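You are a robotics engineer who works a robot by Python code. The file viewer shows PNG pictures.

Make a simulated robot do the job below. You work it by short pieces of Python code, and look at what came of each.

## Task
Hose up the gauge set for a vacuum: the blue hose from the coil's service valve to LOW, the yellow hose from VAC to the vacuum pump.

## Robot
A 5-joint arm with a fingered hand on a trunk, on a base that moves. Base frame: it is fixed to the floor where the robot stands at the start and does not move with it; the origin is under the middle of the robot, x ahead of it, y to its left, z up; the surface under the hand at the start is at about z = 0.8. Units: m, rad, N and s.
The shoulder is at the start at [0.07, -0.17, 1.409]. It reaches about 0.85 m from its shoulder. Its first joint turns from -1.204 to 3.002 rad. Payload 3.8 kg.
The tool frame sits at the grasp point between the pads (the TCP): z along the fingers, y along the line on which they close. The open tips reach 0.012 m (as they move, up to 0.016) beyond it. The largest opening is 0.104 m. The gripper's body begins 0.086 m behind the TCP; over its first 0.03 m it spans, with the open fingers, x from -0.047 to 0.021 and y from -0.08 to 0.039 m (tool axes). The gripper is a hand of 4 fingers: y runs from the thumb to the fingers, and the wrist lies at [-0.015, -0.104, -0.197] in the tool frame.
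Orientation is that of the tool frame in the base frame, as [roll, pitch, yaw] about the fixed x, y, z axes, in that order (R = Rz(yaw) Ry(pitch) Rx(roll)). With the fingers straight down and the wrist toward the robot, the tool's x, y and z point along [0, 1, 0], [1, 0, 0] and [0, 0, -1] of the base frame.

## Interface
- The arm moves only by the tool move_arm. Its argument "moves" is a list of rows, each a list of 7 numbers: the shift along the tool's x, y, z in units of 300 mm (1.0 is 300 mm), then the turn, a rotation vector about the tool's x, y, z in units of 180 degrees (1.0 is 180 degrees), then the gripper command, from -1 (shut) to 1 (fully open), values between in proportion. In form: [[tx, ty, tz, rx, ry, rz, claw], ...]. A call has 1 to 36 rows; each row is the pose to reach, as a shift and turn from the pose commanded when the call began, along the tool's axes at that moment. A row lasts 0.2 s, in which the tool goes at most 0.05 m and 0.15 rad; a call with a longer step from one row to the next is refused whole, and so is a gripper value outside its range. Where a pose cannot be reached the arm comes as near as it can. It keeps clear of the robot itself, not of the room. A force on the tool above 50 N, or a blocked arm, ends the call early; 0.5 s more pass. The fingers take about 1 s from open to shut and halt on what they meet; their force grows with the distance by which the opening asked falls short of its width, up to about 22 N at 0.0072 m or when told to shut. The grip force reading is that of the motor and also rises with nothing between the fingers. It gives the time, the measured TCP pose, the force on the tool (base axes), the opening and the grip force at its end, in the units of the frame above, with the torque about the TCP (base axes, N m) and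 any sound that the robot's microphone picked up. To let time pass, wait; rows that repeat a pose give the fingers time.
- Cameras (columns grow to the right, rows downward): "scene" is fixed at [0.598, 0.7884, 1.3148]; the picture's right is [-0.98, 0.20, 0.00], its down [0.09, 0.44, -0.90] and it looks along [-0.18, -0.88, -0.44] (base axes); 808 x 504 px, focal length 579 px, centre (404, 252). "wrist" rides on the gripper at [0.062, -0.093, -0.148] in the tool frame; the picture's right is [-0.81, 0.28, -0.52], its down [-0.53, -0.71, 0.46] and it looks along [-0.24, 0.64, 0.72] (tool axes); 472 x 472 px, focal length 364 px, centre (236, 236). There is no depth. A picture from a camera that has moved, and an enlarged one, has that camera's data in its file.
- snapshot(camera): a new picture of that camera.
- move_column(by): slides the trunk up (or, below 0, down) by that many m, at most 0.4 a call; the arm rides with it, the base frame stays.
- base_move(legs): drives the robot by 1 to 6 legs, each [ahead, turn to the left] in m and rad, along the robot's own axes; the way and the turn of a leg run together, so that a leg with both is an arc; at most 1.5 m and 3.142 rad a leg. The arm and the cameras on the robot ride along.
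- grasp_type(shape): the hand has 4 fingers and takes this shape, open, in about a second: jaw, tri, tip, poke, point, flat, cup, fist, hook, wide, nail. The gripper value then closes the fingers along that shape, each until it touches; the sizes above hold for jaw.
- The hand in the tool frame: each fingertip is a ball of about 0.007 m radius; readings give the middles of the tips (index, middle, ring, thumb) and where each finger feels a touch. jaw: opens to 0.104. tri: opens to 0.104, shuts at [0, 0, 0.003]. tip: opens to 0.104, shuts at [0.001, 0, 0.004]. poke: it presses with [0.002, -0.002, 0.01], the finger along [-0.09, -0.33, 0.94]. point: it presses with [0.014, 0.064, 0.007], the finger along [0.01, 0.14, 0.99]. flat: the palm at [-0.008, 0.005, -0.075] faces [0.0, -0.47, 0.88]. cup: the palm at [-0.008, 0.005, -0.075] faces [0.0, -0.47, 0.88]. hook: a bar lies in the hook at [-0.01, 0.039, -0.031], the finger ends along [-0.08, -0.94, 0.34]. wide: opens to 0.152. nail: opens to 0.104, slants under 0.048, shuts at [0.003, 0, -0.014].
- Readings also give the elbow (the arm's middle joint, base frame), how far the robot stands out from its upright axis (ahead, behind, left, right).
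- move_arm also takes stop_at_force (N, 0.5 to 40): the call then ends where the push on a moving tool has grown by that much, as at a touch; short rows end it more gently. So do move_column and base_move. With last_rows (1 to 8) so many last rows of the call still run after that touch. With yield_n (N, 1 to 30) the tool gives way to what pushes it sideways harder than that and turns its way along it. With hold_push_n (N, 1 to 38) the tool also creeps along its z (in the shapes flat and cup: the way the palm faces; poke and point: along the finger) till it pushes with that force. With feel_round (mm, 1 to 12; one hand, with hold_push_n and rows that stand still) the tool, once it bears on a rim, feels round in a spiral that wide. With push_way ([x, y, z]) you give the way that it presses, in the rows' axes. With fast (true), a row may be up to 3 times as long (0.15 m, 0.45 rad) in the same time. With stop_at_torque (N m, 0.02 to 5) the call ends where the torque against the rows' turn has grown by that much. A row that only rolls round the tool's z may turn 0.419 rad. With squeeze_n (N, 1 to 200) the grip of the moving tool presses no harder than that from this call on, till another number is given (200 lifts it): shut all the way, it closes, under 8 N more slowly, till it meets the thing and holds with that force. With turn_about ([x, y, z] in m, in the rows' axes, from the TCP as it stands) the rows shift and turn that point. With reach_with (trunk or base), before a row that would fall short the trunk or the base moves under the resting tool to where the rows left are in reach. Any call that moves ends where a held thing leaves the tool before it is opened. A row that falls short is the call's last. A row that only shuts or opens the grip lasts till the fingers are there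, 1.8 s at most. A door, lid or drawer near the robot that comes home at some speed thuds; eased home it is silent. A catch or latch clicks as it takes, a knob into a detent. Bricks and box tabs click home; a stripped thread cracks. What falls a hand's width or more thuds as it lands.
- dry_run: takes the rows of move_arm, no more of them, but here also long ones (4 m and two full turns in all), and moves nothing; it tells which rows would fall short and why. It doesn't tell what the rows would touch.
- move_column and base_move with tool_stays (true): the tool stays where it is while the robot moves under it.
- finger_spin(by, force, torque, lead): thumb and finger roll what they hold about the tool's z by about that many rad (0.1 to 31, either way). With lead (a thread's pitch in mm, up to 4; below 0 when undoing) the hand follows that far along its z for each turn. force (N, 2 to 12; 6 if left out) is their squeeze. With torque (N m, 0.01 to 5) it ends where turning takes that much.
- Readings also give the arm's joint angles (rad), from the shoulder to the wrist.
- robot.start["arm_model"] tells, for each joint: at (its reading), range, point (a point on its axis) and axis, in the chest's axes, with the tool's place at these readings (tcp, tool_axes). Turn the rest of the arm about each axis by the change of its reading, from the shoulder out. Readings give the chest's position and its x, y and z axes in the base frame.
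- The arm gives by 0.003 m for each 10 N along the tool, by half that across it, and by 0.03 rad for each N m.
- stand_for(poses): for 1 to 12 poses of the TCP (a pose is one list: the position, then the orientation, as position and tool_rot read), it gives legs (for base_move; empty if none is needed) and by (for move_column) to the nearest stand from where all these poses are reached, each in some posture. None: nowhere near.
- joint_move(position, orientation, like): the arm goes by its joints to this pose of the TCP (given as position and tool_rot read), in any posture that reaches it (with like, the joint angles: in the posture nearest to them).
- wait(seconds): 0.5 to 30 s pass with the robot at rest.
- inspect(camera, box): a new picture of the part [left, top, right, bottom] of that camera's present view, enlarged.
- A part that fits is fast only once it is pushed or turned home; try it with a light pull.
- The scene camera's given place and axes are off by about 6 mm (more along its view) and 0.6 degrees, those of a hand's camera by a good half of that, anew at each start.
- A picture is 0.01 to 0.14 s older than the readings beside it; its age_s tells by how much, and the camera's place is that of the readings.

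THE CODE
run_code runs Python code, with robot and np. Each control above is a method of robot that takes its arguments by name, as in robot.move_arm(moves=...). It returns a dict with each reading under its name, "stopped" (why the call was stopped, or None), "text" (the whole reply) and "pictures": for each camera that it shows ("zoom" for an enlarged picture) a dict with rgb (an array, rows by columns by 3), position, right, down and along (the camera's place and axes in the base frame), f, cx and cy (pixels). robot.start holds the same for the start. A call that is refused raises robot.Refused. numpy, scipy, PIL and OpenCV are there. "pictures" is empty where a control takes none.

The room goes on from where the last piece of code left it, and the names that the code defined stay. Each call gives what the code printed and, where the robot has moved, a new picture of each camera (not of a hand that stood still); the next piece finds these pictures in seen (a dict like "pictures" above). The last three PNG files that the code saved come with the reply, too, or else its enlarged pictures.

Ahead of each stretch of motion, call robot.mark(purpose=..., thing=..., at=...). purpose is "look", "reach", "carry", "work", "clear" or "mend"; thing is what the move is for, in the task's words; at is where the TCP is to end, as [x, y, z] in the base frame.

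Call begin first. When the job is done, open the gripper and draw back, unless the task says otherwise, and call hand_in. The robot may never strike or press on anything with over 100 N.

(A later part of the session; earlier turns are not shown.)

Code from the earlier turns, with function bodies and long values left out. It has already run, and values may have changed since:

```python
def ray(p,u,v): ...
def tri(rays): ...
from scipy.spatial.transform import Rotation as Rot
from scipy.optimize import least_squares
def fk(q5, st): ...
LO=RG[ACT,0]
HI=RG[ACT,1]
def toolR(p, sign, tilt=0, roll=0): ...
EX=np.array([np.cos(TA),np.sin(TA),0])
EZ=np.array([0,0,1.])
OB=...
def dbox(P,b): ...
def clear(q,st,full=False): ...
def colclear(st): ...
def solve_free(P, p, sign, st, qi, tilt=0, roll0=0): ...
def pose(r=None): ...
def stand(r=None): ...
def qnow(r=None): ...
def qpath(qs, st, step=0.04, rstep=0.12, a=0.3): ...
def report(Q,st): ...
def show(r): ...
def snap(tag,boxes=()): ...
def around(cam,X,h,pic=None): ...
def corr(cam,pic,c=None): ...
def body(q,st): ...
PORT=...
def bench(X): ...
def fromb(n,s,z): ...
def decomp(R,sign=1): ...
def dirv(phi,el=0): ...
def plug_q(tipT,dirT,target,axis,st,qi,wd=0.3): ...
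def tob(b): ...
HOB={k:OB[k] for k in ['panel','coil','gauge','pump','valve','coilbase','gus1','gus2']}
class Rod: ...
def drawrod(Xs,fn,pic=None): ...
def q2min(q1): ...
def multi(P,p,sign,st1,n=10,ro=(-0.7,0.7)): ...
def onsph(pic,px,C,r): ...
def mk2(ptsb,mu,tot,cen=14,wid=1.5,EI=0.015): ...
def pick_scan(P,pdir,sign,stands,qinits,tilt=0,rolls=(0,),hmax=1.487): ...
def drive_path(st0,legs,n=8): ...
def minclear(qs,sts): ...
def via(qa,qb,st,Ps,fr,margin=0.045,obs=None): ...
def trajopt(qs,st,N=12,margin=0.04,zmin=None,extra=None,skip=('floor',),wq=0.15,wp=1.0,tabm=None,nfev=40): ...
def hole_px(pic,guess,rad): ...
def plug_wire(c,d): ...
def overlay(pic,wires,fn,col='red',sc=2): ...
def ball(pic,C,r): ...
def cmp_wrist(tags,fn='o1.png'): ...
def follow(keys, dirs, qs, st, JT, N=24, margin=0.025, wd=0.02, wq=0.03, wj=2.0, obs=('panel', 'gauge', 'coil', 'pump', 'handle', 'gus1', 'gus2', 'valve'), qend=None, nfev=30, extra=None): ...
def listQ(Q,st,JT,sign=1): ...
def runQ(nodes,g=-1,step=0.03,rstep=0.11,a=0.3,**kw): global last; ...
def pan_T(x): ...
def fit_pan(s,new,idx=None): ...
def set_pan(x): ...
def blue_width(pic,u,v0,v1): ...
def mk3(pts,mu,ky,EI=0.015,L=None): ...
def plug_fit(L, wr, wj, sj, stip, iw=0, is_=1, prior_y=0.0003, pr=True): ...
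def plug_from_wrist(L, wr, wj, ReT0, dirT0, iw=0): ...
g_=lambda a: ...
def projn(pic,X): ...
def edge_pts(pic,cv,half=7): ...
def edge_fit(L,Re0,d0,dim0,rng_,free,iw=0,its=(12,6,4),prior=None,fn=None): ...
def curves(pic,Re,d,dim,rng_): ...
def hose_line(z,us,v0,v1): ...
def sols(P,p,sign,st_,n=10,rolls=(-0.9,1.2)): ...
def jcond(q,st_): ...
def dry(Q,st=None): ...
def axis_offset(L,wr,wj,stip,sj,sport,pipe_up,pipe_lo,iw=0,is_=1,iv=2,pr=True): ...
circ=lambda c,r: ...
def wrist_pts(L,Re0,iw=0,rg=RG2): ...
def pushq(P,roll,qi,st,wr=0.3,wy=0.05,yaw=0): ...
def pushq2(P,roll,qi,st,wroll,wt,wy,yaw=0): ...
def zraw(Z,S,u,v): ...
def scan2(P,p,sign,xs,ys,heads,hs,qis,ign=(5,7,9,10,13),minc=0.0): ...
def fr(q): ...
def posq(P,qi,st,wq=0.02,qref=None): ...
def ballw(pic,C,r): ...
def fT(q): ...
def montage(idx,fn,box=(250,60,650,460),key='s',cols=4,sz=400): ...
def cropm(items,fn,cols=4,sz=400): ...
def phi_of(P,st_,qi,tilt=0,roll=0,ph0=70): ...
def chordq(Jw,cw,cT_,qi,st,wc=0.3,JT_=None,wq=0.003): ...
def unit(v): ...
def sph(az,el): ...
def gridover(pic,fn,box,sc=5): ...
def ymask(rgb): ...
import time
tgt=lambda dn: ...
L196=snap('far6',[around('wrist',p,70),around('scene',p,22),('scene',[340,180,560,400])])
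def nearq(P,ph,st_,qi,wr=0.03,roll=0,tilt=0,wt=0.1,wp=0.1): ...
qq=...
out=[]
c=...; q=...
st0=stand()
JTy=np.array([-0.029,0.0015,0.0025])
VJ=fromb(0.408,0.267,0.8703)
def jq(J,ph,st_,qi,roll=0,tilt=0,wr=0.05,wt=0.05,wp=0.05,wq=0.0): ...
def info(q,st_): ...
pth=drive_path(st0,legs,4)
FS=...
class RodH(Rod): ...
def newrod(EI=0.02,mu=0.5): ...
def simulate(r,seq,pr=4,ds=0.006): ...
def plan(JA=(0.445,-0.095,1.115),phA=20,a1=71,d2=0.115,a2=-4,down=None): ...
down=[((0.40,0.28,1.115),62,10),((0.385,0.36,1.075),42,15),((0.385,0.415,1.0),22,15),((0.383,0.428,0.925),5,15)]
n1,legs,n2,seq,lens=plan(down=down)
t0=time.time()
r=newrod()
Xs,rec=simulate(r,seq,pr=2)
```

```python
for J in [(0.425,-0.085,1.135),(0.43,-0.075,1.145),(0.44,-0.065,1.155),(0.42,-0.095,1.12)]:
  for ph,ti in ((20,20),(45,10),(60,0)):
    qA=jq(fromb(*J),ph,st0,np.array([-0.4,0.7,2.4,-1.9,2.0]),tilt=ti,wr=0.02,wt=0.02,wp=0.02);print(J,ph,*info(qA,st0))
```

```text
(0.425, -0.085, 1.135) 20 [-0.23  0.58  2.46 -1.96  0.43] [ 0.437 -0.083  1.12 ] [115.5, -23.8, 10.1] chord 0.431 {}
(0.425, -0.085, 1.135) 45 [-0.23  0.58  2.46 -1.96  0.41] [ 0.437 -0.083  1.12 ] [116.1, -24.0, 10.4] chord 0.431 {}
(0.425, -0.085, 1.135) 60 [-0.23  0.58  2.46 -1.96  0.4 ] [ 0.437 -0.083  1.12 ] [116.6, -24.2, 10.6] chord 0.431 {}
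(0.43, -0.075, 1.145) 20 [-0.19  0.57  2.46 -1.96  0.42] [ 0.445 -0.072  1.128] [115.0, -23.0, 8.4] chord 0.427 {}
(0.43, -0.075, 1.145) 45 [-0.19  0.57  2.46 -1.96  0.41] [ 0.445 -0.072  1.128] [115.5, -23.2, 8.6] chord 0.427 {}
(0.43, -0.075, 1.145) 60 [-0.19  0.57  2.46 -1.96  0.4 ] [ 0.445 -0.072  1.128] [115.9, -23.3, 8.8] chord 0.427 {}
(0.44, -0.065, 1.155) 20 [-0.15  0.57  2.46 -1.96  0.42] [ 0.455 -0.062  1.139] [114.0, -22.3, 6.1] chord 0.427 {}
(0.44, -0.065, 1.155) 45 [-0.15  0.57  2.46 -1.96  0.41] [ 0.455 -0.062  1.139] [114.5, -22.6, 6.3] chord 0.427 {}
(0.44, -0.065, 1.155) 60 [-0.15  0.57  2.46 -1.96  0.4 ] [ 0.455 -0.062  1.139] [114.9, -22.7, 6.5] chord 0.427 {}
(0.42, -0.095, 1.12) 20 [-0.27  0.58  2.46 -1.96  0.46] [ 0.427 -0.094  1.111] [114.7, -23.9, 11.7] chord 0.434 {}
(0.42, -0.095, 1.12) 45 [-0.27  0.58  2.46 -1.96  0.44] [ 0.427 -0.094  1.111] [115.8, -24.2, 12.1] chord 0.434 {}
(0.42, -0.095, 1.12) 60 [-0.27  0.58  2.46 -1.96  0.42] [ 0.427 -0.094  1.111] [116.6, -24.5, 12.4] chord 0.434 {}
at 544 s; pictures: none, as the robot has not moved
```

```python
def plan2(JA,phA,a1,mid,d2,a2,down,tiA=10):
    st0=stand();q=qnow();n1=[]
    for J,ph,ti in (((0.392,-0.186,0.94),3,0),((0.42,-0.165,1.015),16,3),((0.455,-0.125,1.082),30,8),(JA,phA,tiA)):
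        q=jq(fromb(*J),ph,st0,q,tilt=ti);n1.append(q);print('  ',*info(q,st0))
    Q1=qpath([qnow()]+n1,st0,step=0.02,rstep=0.08)
    pa=drive_path(st0,[(0,np.radians(a1)-st0[2])],8);sa=pa[-1];print('  turned',*info(q,sa))
    nm=[]
    for J,ph,ro,ti in mid:
        q=jq(fromb(*J),ph,sa,q,roll=ro,tilt=ti);nm.append(q);print('  ',*info(q,sa))
    Qm=qpath([n1[-1]]+nm,sa,step=0.02,rstep=0.08)
    pb=drive_path(sa,[(d2,np.radians(a2))],6);st1=pb[-1];print('  driven',*info(q,st1),'col',round(min(colclear(s) for s in pa+pb),3))
    n2=[]
    for J,ph,ro in down:
        q=jq(fromb(*J),ph,st1,q,roll=ro);n2.append(q);print('  ',*info(q,st1))
    qE,ro,e=solve_free(PORT['PUMP']-EX*0.04+[0,0,0.003],EX,1,st1,q,0,0.3);n2.append(qE);print('  ',*info(qE,st1))
    Q2=qpath([nm[-1]]+n2,st1,step=0.02,rstep=0.08)
    return n1,nm,n2,[(qnow(),st0)]+[(q,st0) for q in Q1]+[(n1[-1],s) for s in pa]+[(q,sa) for q in Qm]+[(nm[-1],s) for s in pb]+[(q,st1) for q in Q2],np.cumsum((len(Q1),len(pa),len(Qm),len(pb),len(Q2)))
down=[((0.378,0.365,1.09),48,15),((0.378,0.42,1.01),24,15),((0.381,0.43,0.93),6,15)]
n1,nm,n2,seq,lens=plan2((0.485,-0.075,1.14),45,71,[((0.362,0.205,1.14),72,8,12)],0.115,-3,down);print(lens)
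r=newrod();Xs,rec=simulate(r,seq,pr=2)
drawrod(Xs[3::7]+[Xs[-1]],'a.png',corr('s',L196['s']))
```

```text
[-0.36  0.52  1.86 -1.96  2.33] [ 0.392 -0.186  0.94 ] [3.8, 1.0, -2.1] chord 0.459 {}
   [-0.44  0.67  2.17 -1.96  2.25] [ 0.42  -0.165  1.015] [20.2, 8.4, -0.5] chord 0.456 {}
   [-0.38  0.78  2.35 -1.96  2.11] [ 0.455 -0.125  1.082] [35.1, 14.5, -2.0] chord 0.448 {}
   [-0.22  0.79  2.42 -1.96  1.83] [ 0.485 -0.075  1.14 ] [50.8, 16.8, -5.0] chord 0.442 {}
  turned [-0.22  0.79  2.42 -1.96  1.83] [0.426 0.167 1.14 ] [78.7, 16.8, -5.0] chord 0.288 {}
   [-0.09  0.55  2.46 -1.96  1.4 ] [0.363 0.206 1.139] [94.9, 13.8, 1.2] chord 0.279 {}
  driven [-0.09  0.55  2.46 -1.96  1.4 ] [0.406 0.296 1.139] [91.9, 13.8, 1.2] chord 0.27 {} col 0.014
   [ 0.06  0.34  2.19 -1.96  1.88] [0.378 0.365 1.09 ] [54.7, 21.1, 20.7] chord 0.242 {}
   [ 0.29  0.22  1.62 -1.96  2.23] [0.378 0.42  1.01 ] [26.7, 5.9, 26.0] chord 0.209 {}
   [ 0.48  0.18  1.03 -1.83  2.55] [0.381 0.43  0.93 ] [5.2, -2.2, 17.1] chord 0.176 {}
   [ 0.53  0.16  0.74 -1.63  2.75] [0.381 0.42  0.871] [-5.8, 0.0, 15.4] chord 0.155 {'panel': (0.028, 19), 'pump': (0.039, 9)}
[21 29 35 41 72]
2 [ 0.382 -0.193  0.888] Ft [-0.2   1.18  0.12] dir [ 0.41 -0.91 -0.03] apex [0.439 0.035 0.888] hand 0.008 ['bsv']
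4 [ 0.384 -0.192  0.912] Ft [-0.17  0.97  0.08] dir [ 0.43 -0.9   0.09] apex [0.44  0.035 0.889] hand 0.008 ['bsv']
6 [ 0.395 -0.184  0.945] Ft [-0.37  1.23 -0.1 ] dir [ 0.51 -0.81  0.29] apex [0.45  0.037 0.89 ] hand 0.007 ['bsv']
8 [ 0.407 -0.177  0.98 ] Ft [-0.14  0.6   0.01] dir [ 0.47 -0.73  0.49] apex [0.448 0.037 0.892] hand 0.009 ['bsv']
10 [ 0.42  -0.166  1.014] Ft [-0.18  0.49  0.03] dir [ 0.36 -0.65  0.67] apex [0.437 0.035 0.894] hand 0.012 ['bsv']
12 [ 0.436 -0.149  1.044] Ft [-0.23  0.39  0.06] dir [ 0.17 -0.62  0.77] apex [0.423 0.035 0.9  ] hand 0.012 []
14 [ 0.452 -0.131  1.074] Ft [-0.27  0.4  -0.01] dir [ 0.12 -0.55  0.83] apex [0.432 0.038 0.914] hand 0.012 []
16 [ 0.463 -0.106  1.102] Ft [-0.31  0.41 -0.1 ] dir [ 0.06 -0.44  0.9 ] apex [0.439 0.042 0.923] hand 0.012 []
18 [ 0.474 -0.088  1.124] Ft [-0.32  0.39 -0.13] dir [ 0.01 -0.4   0.92] apex [0.447 0.046 0.935] hand 0.012 []
20 [ 0.483 -0.077  1.137] Ft [-0.32  0.38 -0.15] dir [-0.01 -0.39  0.92] apex [0.452 0.05  0.943] hand 0.012 []
22 [ 0.485 -0.075  1.14 ] Ft [-0.32  0.36 -0.12] dir [-0.01 -0.39  0.92] apex [0.453 0.051 0.946] hand 0.012 []
24 [ 0.48  -0.003  1.14 ] Ft [-0.4   0.45 -0.37] dir [-0.32 -0.08  0.95] apex [0.464 0.052 0.918] hand 0.012 ['valve']
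26 [0.466 0.067 1.14 ] Ft [-0.41  0.41 -0.54] dir [-0.58  0.11  0.8 ] apex [0.463 0.057 0.915] hand 0.012 ['valve']
28 [0.441 0.135 1.14 ] Ft [-0.35  0.31 -0.7 ] dir [-0.78  0.23  0.57] apex [0.463 0.066 0.93 ] hand 0.012 []
30 [0.42  0.17  1.139] Ft [-0.31  0.2  -0.78] dir [-0.88  0.23  0.41] apex [0.452 0.071 0.944] hand 0.012 []
32 [0.394 0.185 1.137] Ft [-0.32  0.01 -0.81] dir [-0.93  0.13  0.34] apex [0.428 0.071 0.952] hand 0.012 []
34 [0.368 0.202 1.138] Ft [-0.23 -0.2  -0.81] dir [-0.95 -0.09  0.3 ] apex [0.388 0.075 0.96 ] hand 0.012 []
36 [0.363 0.206 1.139] Ft [-0.22 -0.25 -0.8 ] dir [-0.93 -0.18  0.31] apex [0.372 0.077 0.96 ] hand 0.012 []
38 [0.379 0.242 1.139] Ft [-0.06 -0.24 -0.84] dir [-0.86 -0.46  0.21] apex [0.332 0.101 0.977] hand 0.012 []
40 [0.397 0.278 1.139] Ft [ 0.09 -0.18 -0.85] dir [-0.79 -0.6   0.09] apex [0.315 0.129 1.   ] hand 0.012 []
42 [0.405 0.297 1.138] Ft [ 0.16 -0.16 -0.85] dir [-0.74 -0.67  0.03] apex [0.305 0.148 1.012] hand 0.012 []
44 [0.402 0.302 1.135] Ft [ 0.18 -0.22 -0.84] dir [-0.75 -0.66  0.01] apex [0.297 0.154 1.011] hand 0.012 ['panel']
46 [0.397 0.311 1.129] Ft [ 0.27 -0.23 -0.81] dir [-0.81 -0.58 -0.04] apex [0.298 0.155 1.011] hand 0.012 ['panel']
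48 [0.39  0.323 1.121] Ft [ 0.29 -0.31 -0.78] dir [-0.88 -0.46 -0.14] apex [0.3   0.156 1.012] hand 0.012 ['panel']
50 [0.384 0.339 1.109] Ft [ 0.36 -0.4  -0.71] dir [-0.91 -0.31 -0.26] apex [0.304 0.159 1.015] hand 0.012 ['panel']
52 [0.379 0.357 1.096] Ft [ 0.4  -0.51 -0.64] dir [-0.9  -0.18 -0.39] apex [0.307 0.166 1.021] hand 0.012 ['panel']
54 [0.377 0.377 1.08 ] Ft [ 0.41 -0.62 -0.57] dir [-0.85 -0.08 -0.52] apex [0.31  0.176 1.029] hand 0.012 ['panel']
56 [0.378 0.395 1.058] Ft [ 0.36 -0.72 -0.48] dir [-0.8 -0.  -0.6] apex [0.312 0.19  1.035] hand 0.012 ['panel']
58 [0.378 0.411 1.034] Ft [ 0.34 -0.84 -0.4 ] dir [-0.72  0.03 -0.69] apex [0.315 0.205 1.042] hand 0.012 ['panel']
60 [0.378 0.42  1.009] Ft [ 0.27 -0.93 -0.33] dir [-0.67  0.06 -0.74] apex [0.317 0.218 1.046] hand 0.012 ['panel']
62 [0.38  0.428 0.985] Ft [ 0.18 -1.01 -0.28] dir [-0.6   0.08 -0.79] apex [0.319 0.235 1.05 ] hand 0.012 ['panel']
64 [0.382 0.434 0.956] Ft [ 0.11 -1.09 -0.17] dir [-0.52  0.05 -0.85] apex [0.323 0.256 1.054] hand 0.012 ['panel']
66 [0.381 0.429 0.926] Ft [-0.   -1.16 -0.04] dir [-0.48 -0.   -0.88] apex [0.322 0.271 1.051] hand 0.012 ['panel']
68 [0.38  0.424 0.9  ] Ft [-0.13 -1.18  0.11] dir [-0.46 -0.1  -0.88] apex [0.319 0.289 1.046] hand 0.012 ['panel']
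70 [0.381 0.422 0.881] Ft [-0.18 -1.18  0.27] dir [-0.45 -0.2  -0.87] apex [0.317 0.306 1.042] hand 0.012 ['panel']
72 [0.381 0.42  0.871] Ft [-0.21 -1.17  0.37] dir [-0.44 -0.27 -0.86] apex [0.316 0.317 1.039] hand 0.012 ['panel']
at 544 s; pictures: a.png
```

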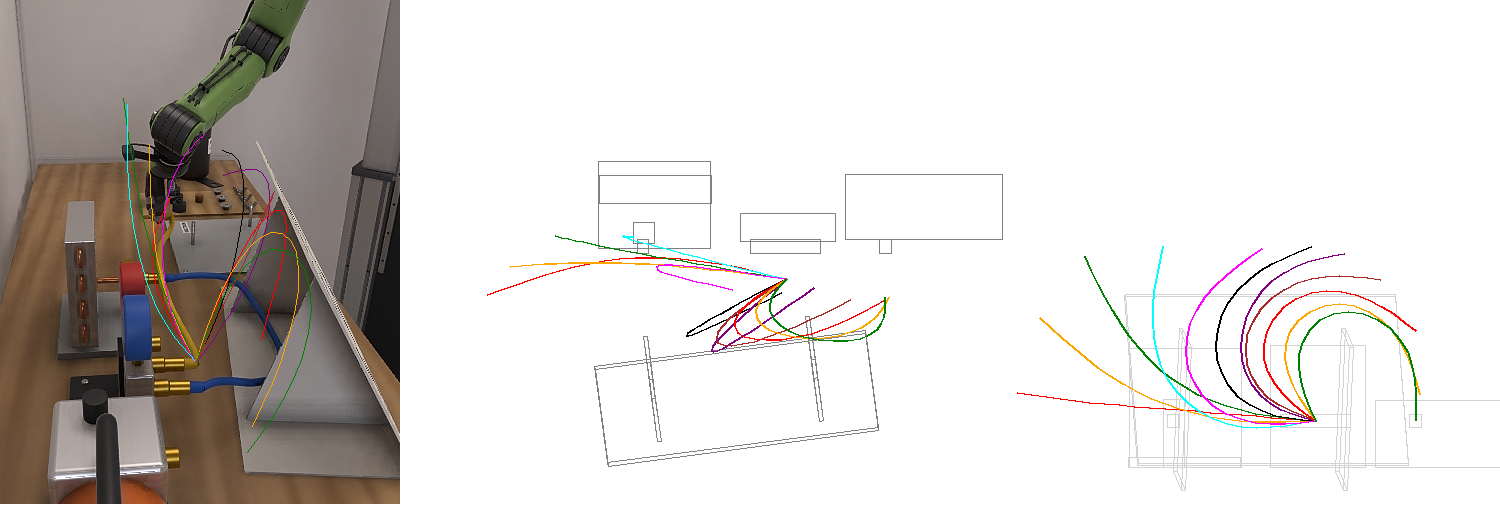

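```python
ok=runQ(n1,g=-1,step=0.018,rstep=0.07,hold=True)
p,R=pose();print(bench(p+R@JTy),decomp(R))
L197=snap('up1',[around('wrist',p,70),('scene',[280,60,560,400])])
```

```text
24 rows; end [ 0.4907 -0.1015  1.1506] [-0.22  0.79  2.42 -1.96  1.83] {}
every row is in reach
{'t': 549.5, 'stopped': None, 'position': [0.491, -0.0995, 1.15], 'tool_rot': [3.054, -0.294, 0.886], 'force': [0.7, -0.2, -0.5], 'moment': [0.02, -0.03, 0.03], 'gripper_width': 0.015, 'gripper_force': 22.1, 'joint angles': [-0.218, 0.791, 0.0, 2.426, 0.0, -1.96, 1.831], 'chest position': [-0.0384, -0.0698, 1.4763], 'robot x, y, heading': [-0.0373, -0.0636, 0.749]}
mean force: [0.24, -0.23, -0.38]
fingertips: [[0.0094, 0.0142, 0.0035], [-0.008, 0.0148, 0.0026], [-0.0255, -0.0033, -0.066], [0.001, -0.0129, 0.0022]]
touch: [[0.0087, 0.0089, 0.0034], [-0.0084, 0.0106, 0.0023], -, [0.0013, -0.0082, 0.0022]]
joints allow a turn about the tool's z of: [0.0, -0.175]
[ 0.4851 -0.0729  1.1393] {'phi': np.float64(50.8), 'tilt': np.float64(16.8), 'roll': np.float64(-4.8)}
at 550 s; pictures: scene, wrist, z1.png, z2.png
```

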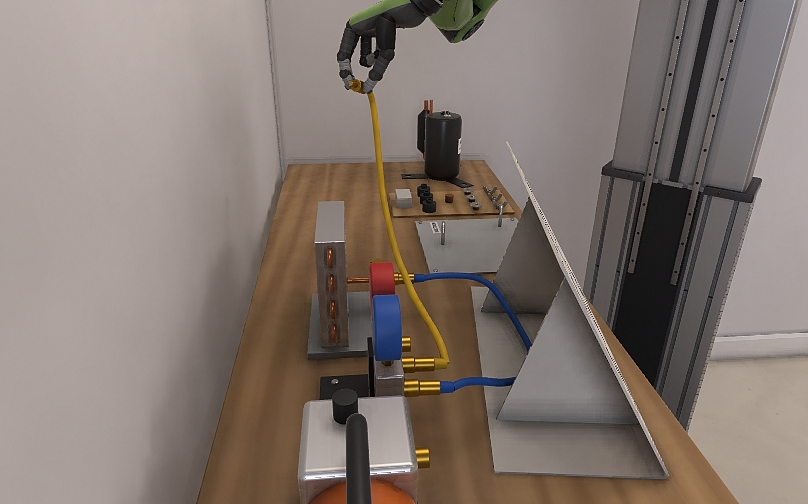

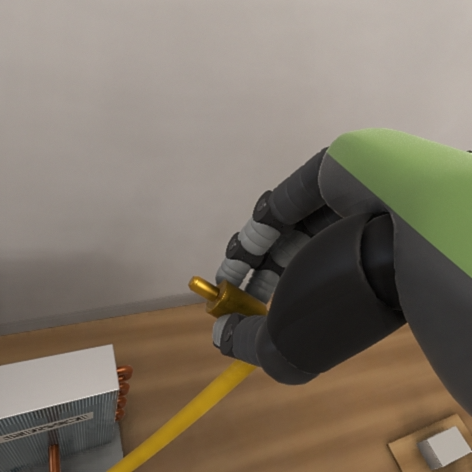

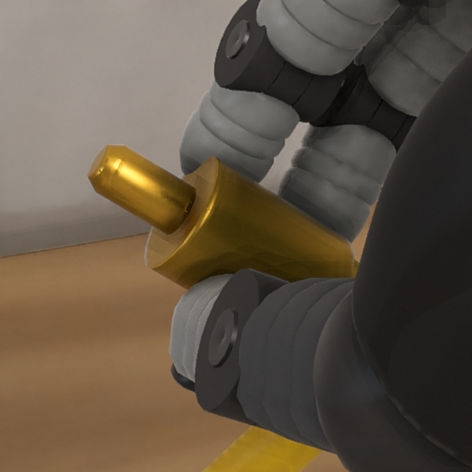

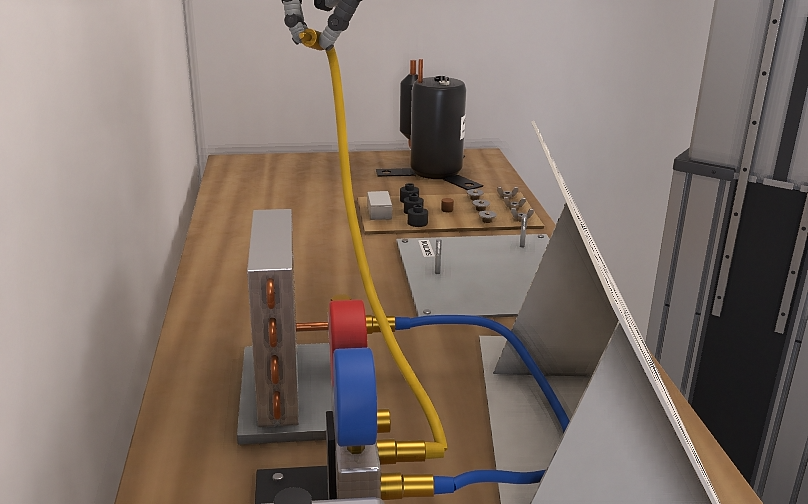

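```python
last=robot.base_move(legs=[[0,float(np.radians(71)-stand()[2])]],stop_at_force=3);show(last)
p,R=pose();print(bench(p+R@JTy),decomp(R),stand(),np.degrees(stand()[2]),colclear(stand()))
L198=snap('up2',[around('wrist',p,70),('scene',[280,60,560,400])])
```

```text
{'t': 553.8, 'stopped': None, 'position': [0.4433, 0.151, 1.1529], 'tool_rot': [3.053, -0.295, 1.372], 'force': [0.0, 1.0, -0.2], 'moment': [0.0, 0.03, 0.04], 'gripper_width': 0.0145, 'gripper_force': 22.4, 'joint angles': [-0.213, 0.789, 0.0, 2.426, 0.0, -1.963, 1.827], 'chest position': [-0.0384, -0.0695, 1.4763], 'robot x, y, heading': [-0.0395, -0.0702, 1.24]}
fingertips: [[0.0078, 0.0138, 0.0031], [-0.0086, 0.0129, 0.003], [-0.0255, -0.0033, -0.066], [0.001, -0.0129, 0.0022]]
touch: [[0.0084, 0.0096, 0.0035], [-0.0078, 0.0092, 0.0022], -, [0.0005, -0.008, 0.0022]]
[0.4248 0.1679 1.1422] {'phi': np.float64(78.6), 'tilt': np.float64(16.9), 'roll': np.float64(-4.9)} [-0.0384 -0.0695  1.2389  1.4763] 70.98522753539449 0.03691581306709754
at 554 s; pictures: scene, wrist, z1.png, z2.png
```

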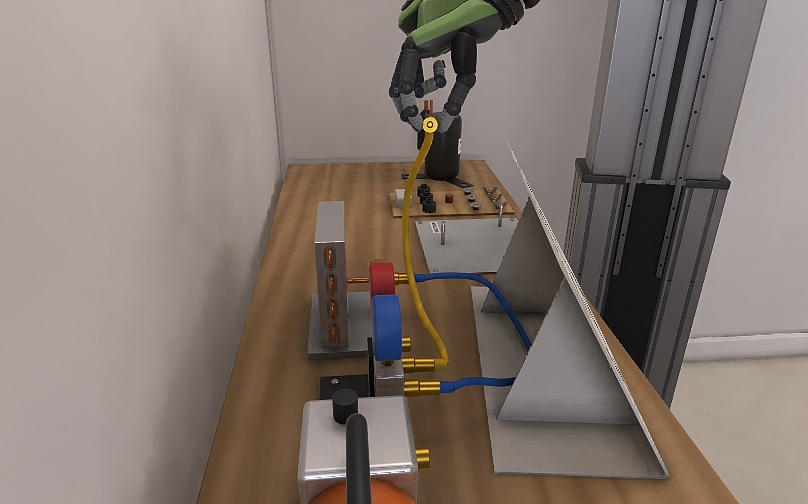

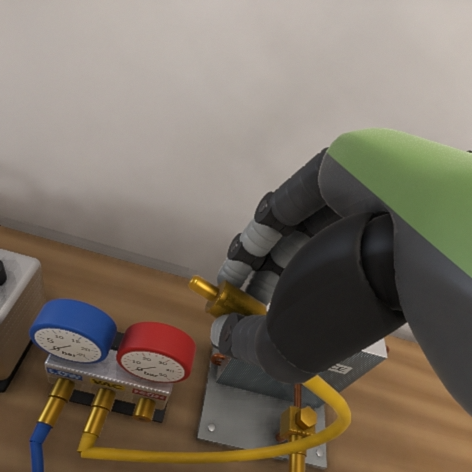

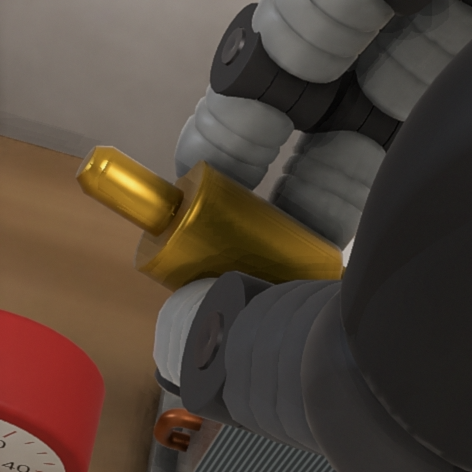

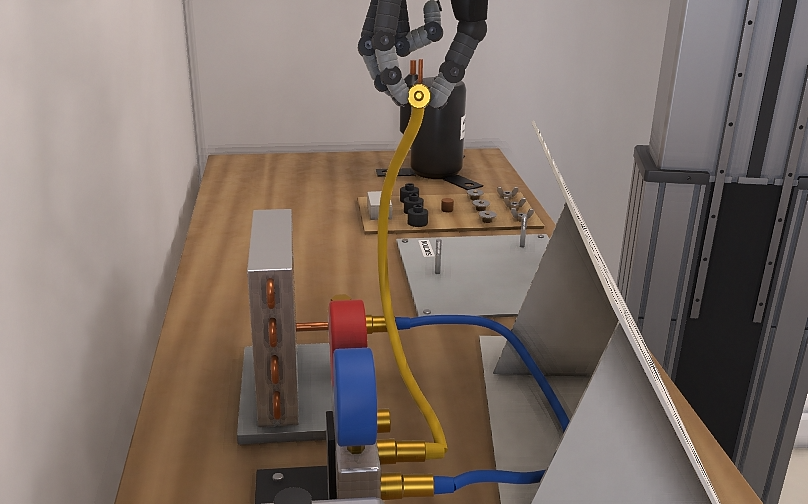

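```python
sa=stand();qm=jq(fromb(0.368,0.21,1.135),66,sa,qnow(),roll=8,tilt=14);print(*info(qm,sa))
pb=drive_path(sa,[(0.115,np.radians(-3))],6);print('driven',*info(qm,pb[-1]),'col',min(colclear(s) for s in pb),minclear([qm],pb))
ok=runQ([qm],g=-1,step=0.014,rstep=0.06,hold=True)
p,R=pose();print(bench(p+R@JTy),decomp(R))
L199=snap('up3',[around('wrist',p,70),('scene',[300,60,580,400])])
```

```text
[-0.12  0.59  2.45 -1.96  1.89] [0.368 0.21  1.135] [70.5, 26.1, 7.3] chord 0.274 {}
driven [-0.12  0.59  2.45 -1.96  1.89] [0.411 0.3   1.135] [67.5, 26.1, 7.3] chord 0.267 {} col 0.013484952208330375 {}
6 rows; end [0.3946 0.1956 1.1501] [-0.12  0.59  2.45 -1.96  1.89] {}
every row is in reach
{'t': 555.7, 'stopped': None, 'position': [0.3969, 0.1947, 1.1505], 'tool_rot': [-3.001, -0.453, 1.228], 'force': [-0.4, 0.4, 0.9], 'moment': [-0.04, 0.02, 0.02], 'gripper_width': 0.0146, 'gripper_force': 21.7, 'joint angles': [-0.124, 0.586, 0.0, 2.45, 0.0, -1.958, 1.887], 'chest position': [-0.0385, -0.0695, 1.4763], 'robot x, y, heading': [-0.0395, -0.0702, 1.238]}
mean force: [-0.06, -0.5, 0.33]
fingertips: [[0.0078, 0.0138, 0.0031], [-0.0086, 0.0129, 0.003], [-0.0255, -0.0033, -0.066], [0.001, -0.0129, 0.0022]]
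touch: [[0.0075, 0.0102, 0.0028], [-0.0081, 0.0092, 0.0021], -, [0.0014, -0.008, 0.0021]]
joints allow a turn about the tool's z of: [0.0, -0.524]
[0.3703 0.2094 1.1354] {'phi': np.float64(70.4), 'tilt': np.float64(26.0), 'roll': np.float64(7.2)}
at 556 s; pictures: scene, wrist, z1.png, z2.png
```

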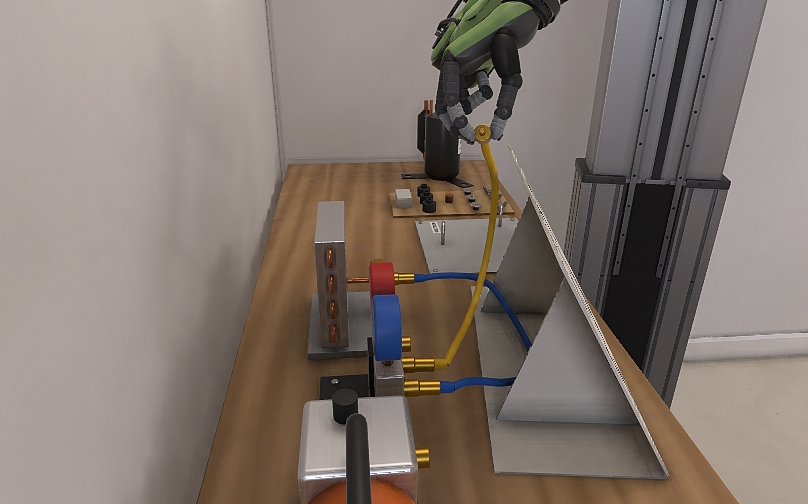

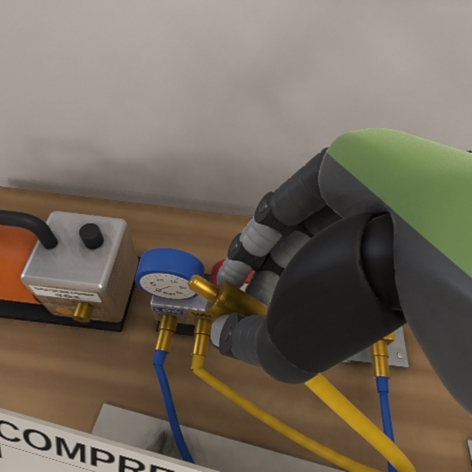

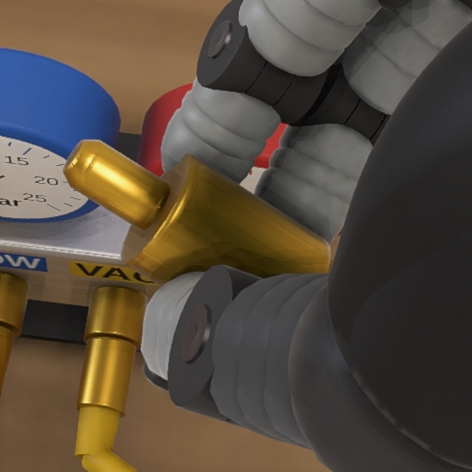

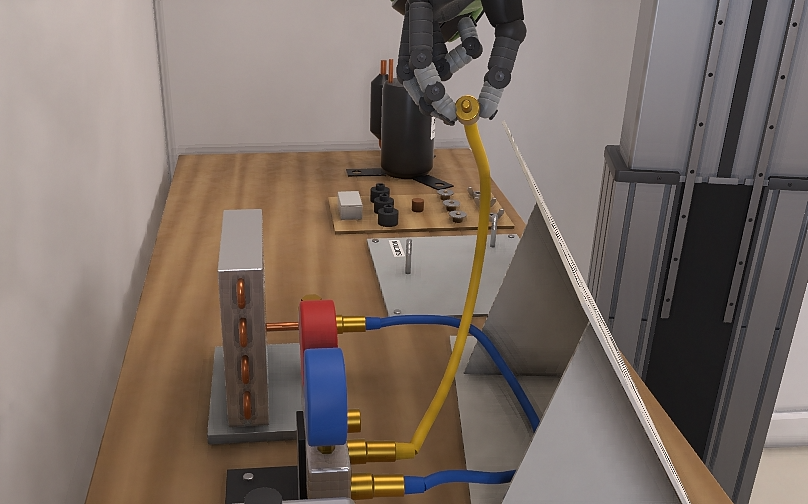

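```python
L200=snap('pport',[around('wrist',PORT['PUMP'],40),around('scene',PORT['PUMP'],25)])
sa=stand()
for d2,a2 in ((0.115,-3),(0.105,-3),(0.105,-4),(0.11,-5),(0.095,-3)):
    pb=drive_path(sa,[(d2,np.radians(a2))],6);st_=pb[-1];q=np.array([0.5,0.15,0.8,-1.6,2.7]);o=[]
    for dd in (0.04,0.0125):
        q,ro,e=solve_free(PORT['PUMP']-EX*dd+[0,0,0.003],EX,1,st_,q,0,0.3);o.append((round(np.degrees(ro)),round(q[2],2),round(jcond(q,st_),3)))
    print(d2,a2,'col',round(min(colclear(s) for s in pb),4),o,bench(fk(qnow(),st_)[0]).round(3))
```

```text
0.115 -3 col 0.0136 [(15, np.float64(0.74), np.float64(0.01)), (14, np.float64(0.55), np.float64(0.008))] [0.418 0.323 1.15 ]
0.105 -3 col 0.0161 [(16, np.float64(0.68), np.float64(0.009)), (16, np.float64(0.47), np.float64(0.007))] [0.416 0.314 1.15 ]
0.105 -4 col 0.0172 [(18, np.float64(0.73), np.float64(0.01)), (17, np.float64(0.52), np.float64(0.008))] [0.422 0.306 1.15 ]
0.11 -5 col 0.017 [(19, np.float64(0.79), np.float64(0.011)), (18, np.float64(0.6), np.float64(0.009))] [0.429 0.303 1.15 ]
0.095 -3 col 0.0187 [(17, np.float64(0.61), np.float64(0.008)), (17, np.float64(0.37), np.float64(0.005))] [0.413 0.304 1.15 ]
at 556 s; pictures: z1.png, z2.png
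```

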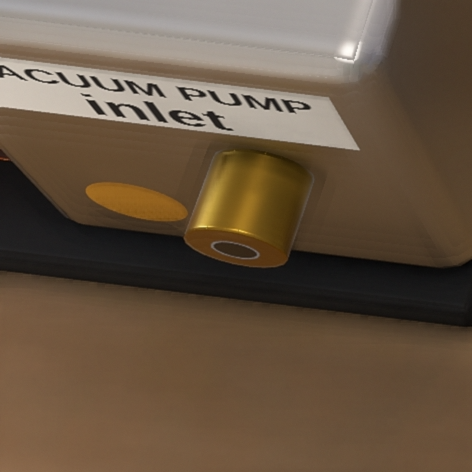

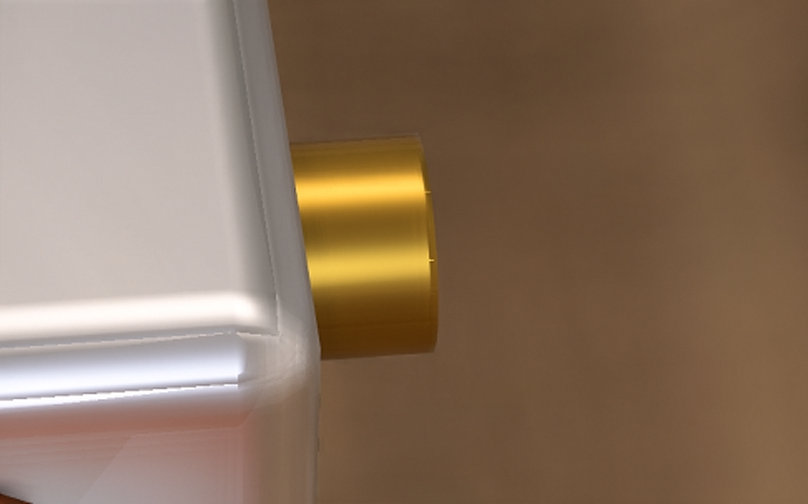

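```python
PP,e=tri([ray(corr('w',L200['z'][0]),235,249),ray(corr('s',L200['z'][1]),427,243)]);print(bench(PP).round(4),np.round(e,4),(bench(PP-PORT['PUMP'])*1e3).round(1))
last=robot.base_move(legs=[[0.11,float(np.radians(-4))]],stop_at_force=3);show(last)
p,R=pose();print(bench(p+R@JTy),decomp(R),stand(),np.degrees(stand()[2]),colclear(stand()))
L201=snap('up4',[around('wrist',p,70),('scene',[320,80,600,420])])
```

```text
[0.4512 0.4191 0.8716] [0.0003 0.0003] [ 1.1 -1.5  0.4]
{'t': 558.8, 'stopped': None, 'position': [0.4546, 0.2683, 1.1501], 'tool_rot': [-3.002, -0.454, 1.157], 'force': [-0.4, 0.3, -0.3], 'moment': [-0.02, 0.0, 0.0], 'gripper_width': 0.0147, 'gripper_force': 22.2, 'joint angles': [-0.124, 0.586, 0.0, 2.449, 0.0, -1.958, 1.887], 'chest position': [0.0028, 0.0355, 1.4764], 'robot x, y, heading': [0.0021, 0.033, 1.165]}
fingertips: [[0.0078, 0.0138, 0.0031], [-0.0086, 0.0129, 0.003], [-0.0255, -0.0033, -0.066], [0.001, -0.0129, 0.0022]]
touch: [[0.0084, 0.0098, 0.0023], [-0.0098, 0.0095, 0.002], -, [0.0009, -0.0082, 0.0019]]
[0.4186 0.2888 1.135 ] {'phi': np.float64(66.3), 'tilt': np.float64(26.0), 'roll': np.float64(7.2)} [0.0028 0.0355 1.1679 1.4764] 66.91426147192193 0.014446597902730896
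at 559 s; pictures: scene, wrist, z1.png, z2.png
```

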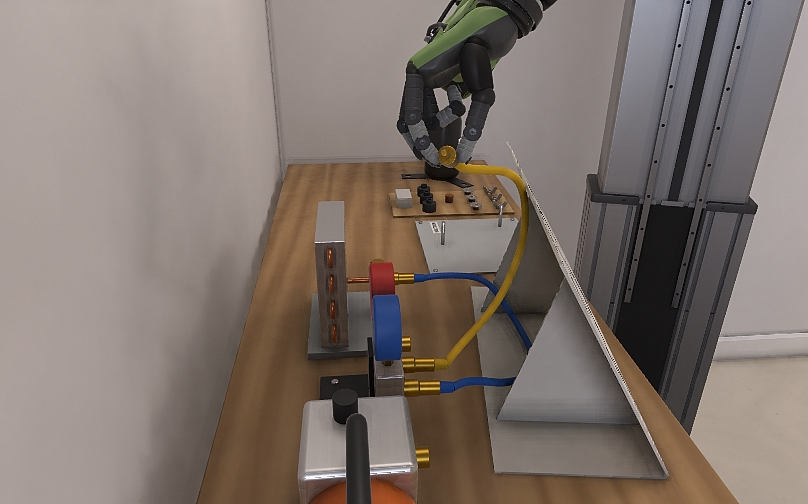

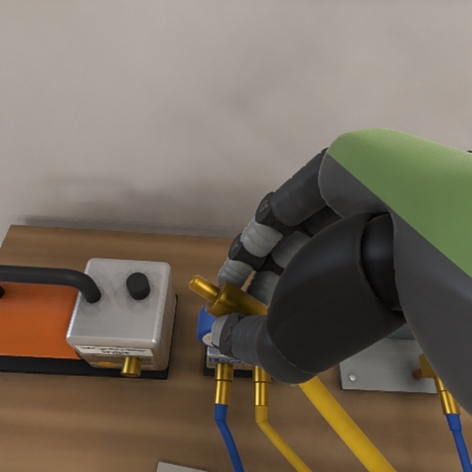

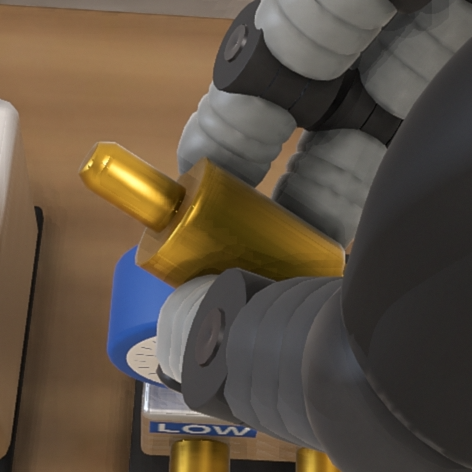

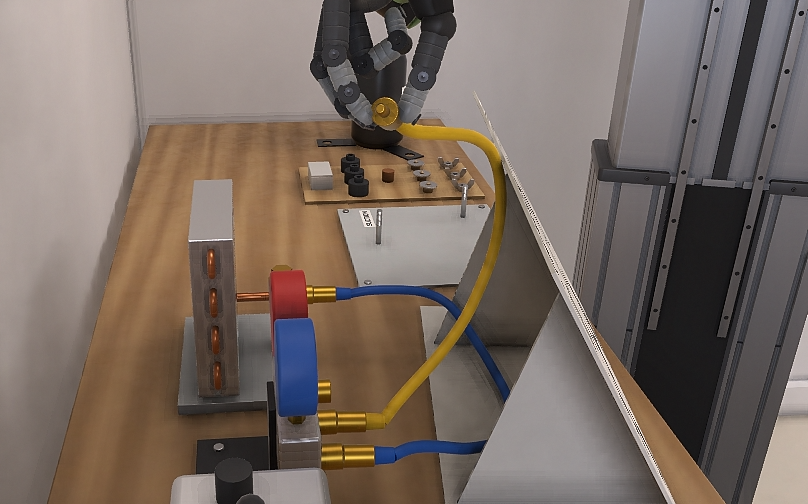

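```python
PORT['PUMP']=PP
st1=stand();q=qnow();n2=[]
for J,ph,ro,ti in [((0.392,0.36,1.095),50,15,15),((0.383,0.418,1.015),26,15,5),((0.383,0.43,0.935),7,15,0),((0.382,0.424,0.893),-2,15,0)]:
    q=jq(fromb(*J),ph,st1,q,roll=ro,tilt=ti,wr=0.02);n2.append(q);print('  ',*info(q,st1))
tipT=np.array([0.0262,0.0005,0.002]);dirT=unit(np.array([1,0,0.]))
qE,e=plug_q(tipT,dirT,PP-0.014*EX,EX,st1,q);print('  ',*info(qE,st1),e)
Q2=qpath([qnow()]+n2+[qE],st1,step=0.018,rstep=0.07);report(Q2,st1);print(dry(Q2[:36]))
r=newrod();_=simulate(r,seq[:41]+[(qnow(),st1)],pr=0)
Xs,rec=simulate(r,[(qnow(),st1)]+[(q,st1) for q in Q2],pr=3)
drawrod([Xs[0],Xs[10],Xs[20],Xs[-1]],'a.png',corr('s',L201['s']))
```

```text
[ 0.07  0.36  2.19 -1.96  1.98] [0.392 0.36  1.095] [48.1, 23.1, 21.8] chord 0.244 {}
   [ 0.3   0.21  1.63 -1.96  2.24] [0.383 0.418 1.015] [25.2, 6.4, 27.0] chord 0.211 {}
   [ 0.45  0.17  1.12 -1.82  2.53] [0.383 0.43  0.935] [6.7, -1.0, 20.6] chord 0.177 {}
   [ 0.49  0.15  0.89 -1.69  2.68] [0.382 0.424 0.893] [-2.2, -0.7, 17.9] chord 0.161 {'pump': (0.037, 9)}
   [ 0.52  0.15  0.76 -1.61  2.75] [0.381 0.419 0.87 ] [-5.8, -0.1, 17.2] chord 0.154 {'panel': (0.027, 19), 'pump': (0.039, 9), 'blow': (0.039, 10)} 1.876700270599627e-08
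27 rows; end [0.4507 0.3758 0.8729] [ 0.52  0.15  0.76 -1.61  2.75] {'panel': (0.027, 19), 'gauge': (0.044, 9), 'pump': (0.037, 9), 'blow': (0.039, 10)}
every row is in reach
41 [0.418 0.289 1.134] Ft [ 0.32 -0.19 -0.8 ] dir [-0.87 -0.47 -0.16] apex [0.293 0.159 1.01 ] hand 0.012 ['panel']
3 [0.412 0.303 1.126] Ft [ 0.35 -0.25 -0.78] dir [-0.9  -0.39 -0.22] apex [0.294 0.16  1.011] hand 0.012 ['panel']
6 [0.399 0.335 1.11 ] Ft [ 0.41 -0.42 -0.7 ] dir [-0.91 -0.22 -0.37] apex [0.3   0.164 1.017] hand 0.012 ['panel']
9 [0.39  0.377 1.081] Ft [ 0.4  -0.62 -0.55] dir [-0.85 -0.06 -0.53] apex [0.307 0.182 1.03 ] hand 0.012 ['panel']
12 [0.386 0.405 1.048] Ft [ 0.36 -0.78 -0.43] dir [-0.76  0.02 -0.66] apex [0.312 0.202 1.04 ] hand 0.012 ['panel']
15 [0.383 0.418 1.013] Ft [ 0.25 -0.92 -0.36] dir [-0.67  0.07 -0.74] apex [0.316 0.217 1.045] hand 0.012 ['panel']
18 [0.383 0.428 0.972] Ft [ 0.15 -1.06 -0.21] dir [-0.56  0.04 -0.83] apex [0.32  0.242 1.052] hand 0.012 ['panel']
21 [0.383 0.429 0.924] Ft [ 0.01 -1.15  0.02] dir [-0.47 -0.06 -0.88] apex [0.32  0.272 1.049] hand 0.012 ['panel']
24 [0.382 0.423 0.887] Ft [-0.16 -1.17  0.26] dir [-0.45 -0.21 -0.87] apex [0.318 0.301 1.043] hand 0.012 ['panel']
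27 [0.381 0.419 0.87 ] Ft [-0.21 -1.16  0.43] dir [-0.45 -0.3  -0.84] apex [0.316 0.318 1.038] hand 0.012 ['panel']
at 559 s; pictures: scene, wrist, a.png
```

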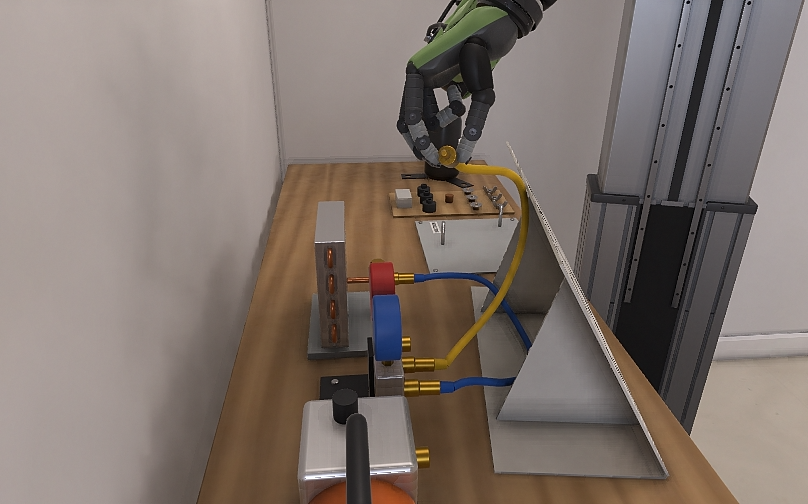

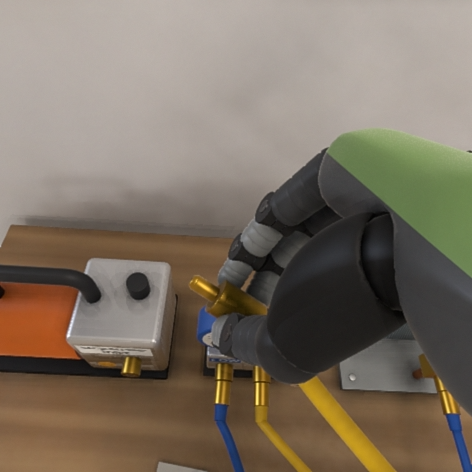

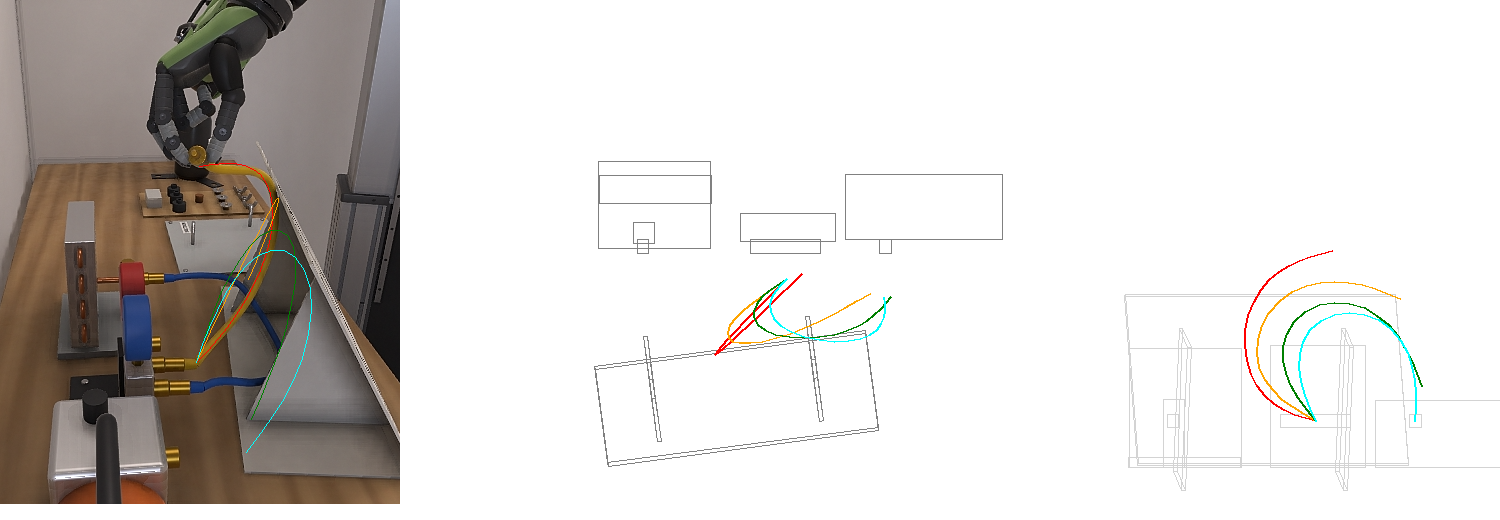

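```python
qh=jq(fromb(0.383,0.427,0.97),15,st1,n2[1],roll=15,tilt=0,wr=0.02);print(*info(qh,st1))
ok=runQ(n2[:2]+[qh],g=-1,step=0.016,rstep=0.06,hold=True)
p,R=pose();print(bench(p+R@JTy),decomp(R))
L202=snap('dn1',[around('wrist',p,70),('scene',[330,160,630,504])])
```

```text
[ 0.42  0.18  1.29 -1.92  2.39] [0.383 0.427 0.97 ] [14.7, -0.9, 22.0] chord 0.19 {}
23 rows; end [0.4522 0.394  0.9724] [ 0.42  0.18  1.29 -1.92  2.39] {'panel': (0.04, 29), 'gauge': (0.05, 9)}
every row is in reach
{'t': 564.2, 'stopped': None, 'position': [0.4507, 0.3929, 0.9731], 'tool_rot': [-2.757, 0.016, 0.261], 'force': [0.3, 0.4, 0.1], 'moment': [0.0, 0.0, -0.04], 'gripper_width': 0.0147, 'gripper_force': 21.7, 'joint angles': [0.419, 0.182, 0.0, 1.292, 0.0, -1.918, 2.386], 'chest position': [0.0021, 0.0346, 1.4771], 'robot x, y, heading': [0.002, 0.0328, 1.167]}
mean force: [-0.05, 0.62, 0.24]
fingertips: [[0.0078, 0.0138, 0.0031], [-0.0104, 0.013, 0.0034], [-0.0255, -0.0033, -0.066], [0.0002, -0.0129, 0.002]]
touch: [[0.0085, 0.0097, 0.0025], [-0.0114, 0.0089, 0.0036], -, [-0.0001, -0.0081, 0.0023]]
joints allow a turn about the tool's z of: [0.0, 0.0]
[0.3817 0.4257 0.9707] {'phi': np.float64(15.0), 'tilt': np.float64(-0.9), 'roll': np.float64(22.0)}
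at 564 s; pictures: scene, wrist, z1.png, z2.png
```

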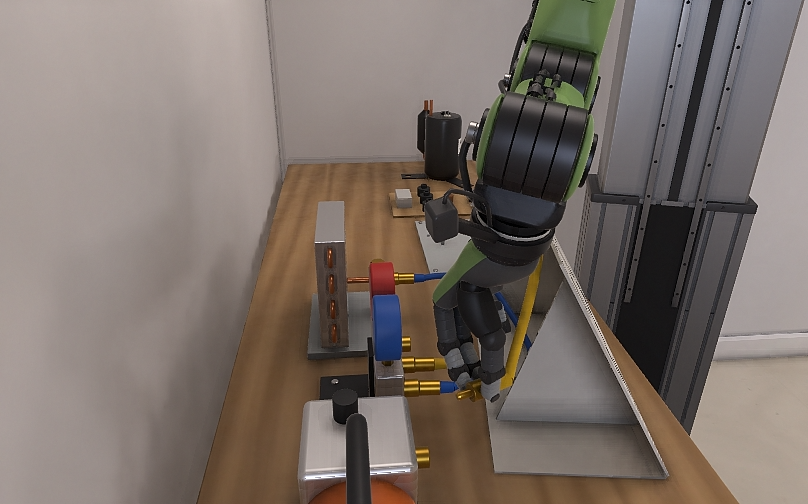

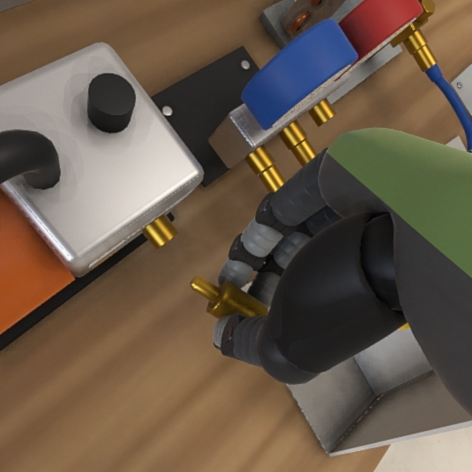

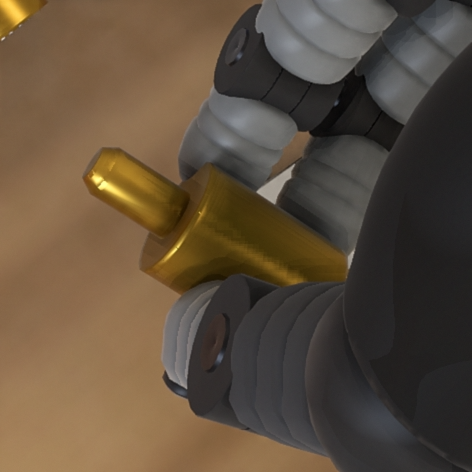

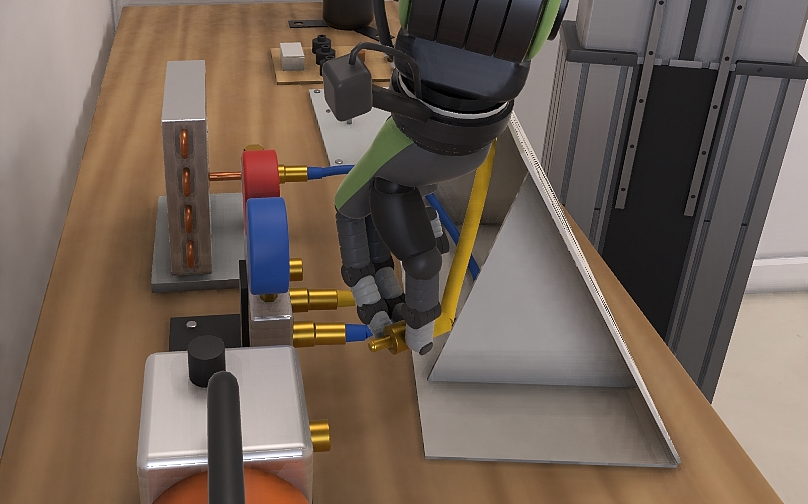

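```python
p,R=pose()
L203=snap('m2',[around('wrist',p+R@np.array([0.008,0,0.002]),45),around('scene',p+R@np.array([0.0,0,0.002]),32)])
```

```text
at 564 s; pictures: z1.png, z2.png
```

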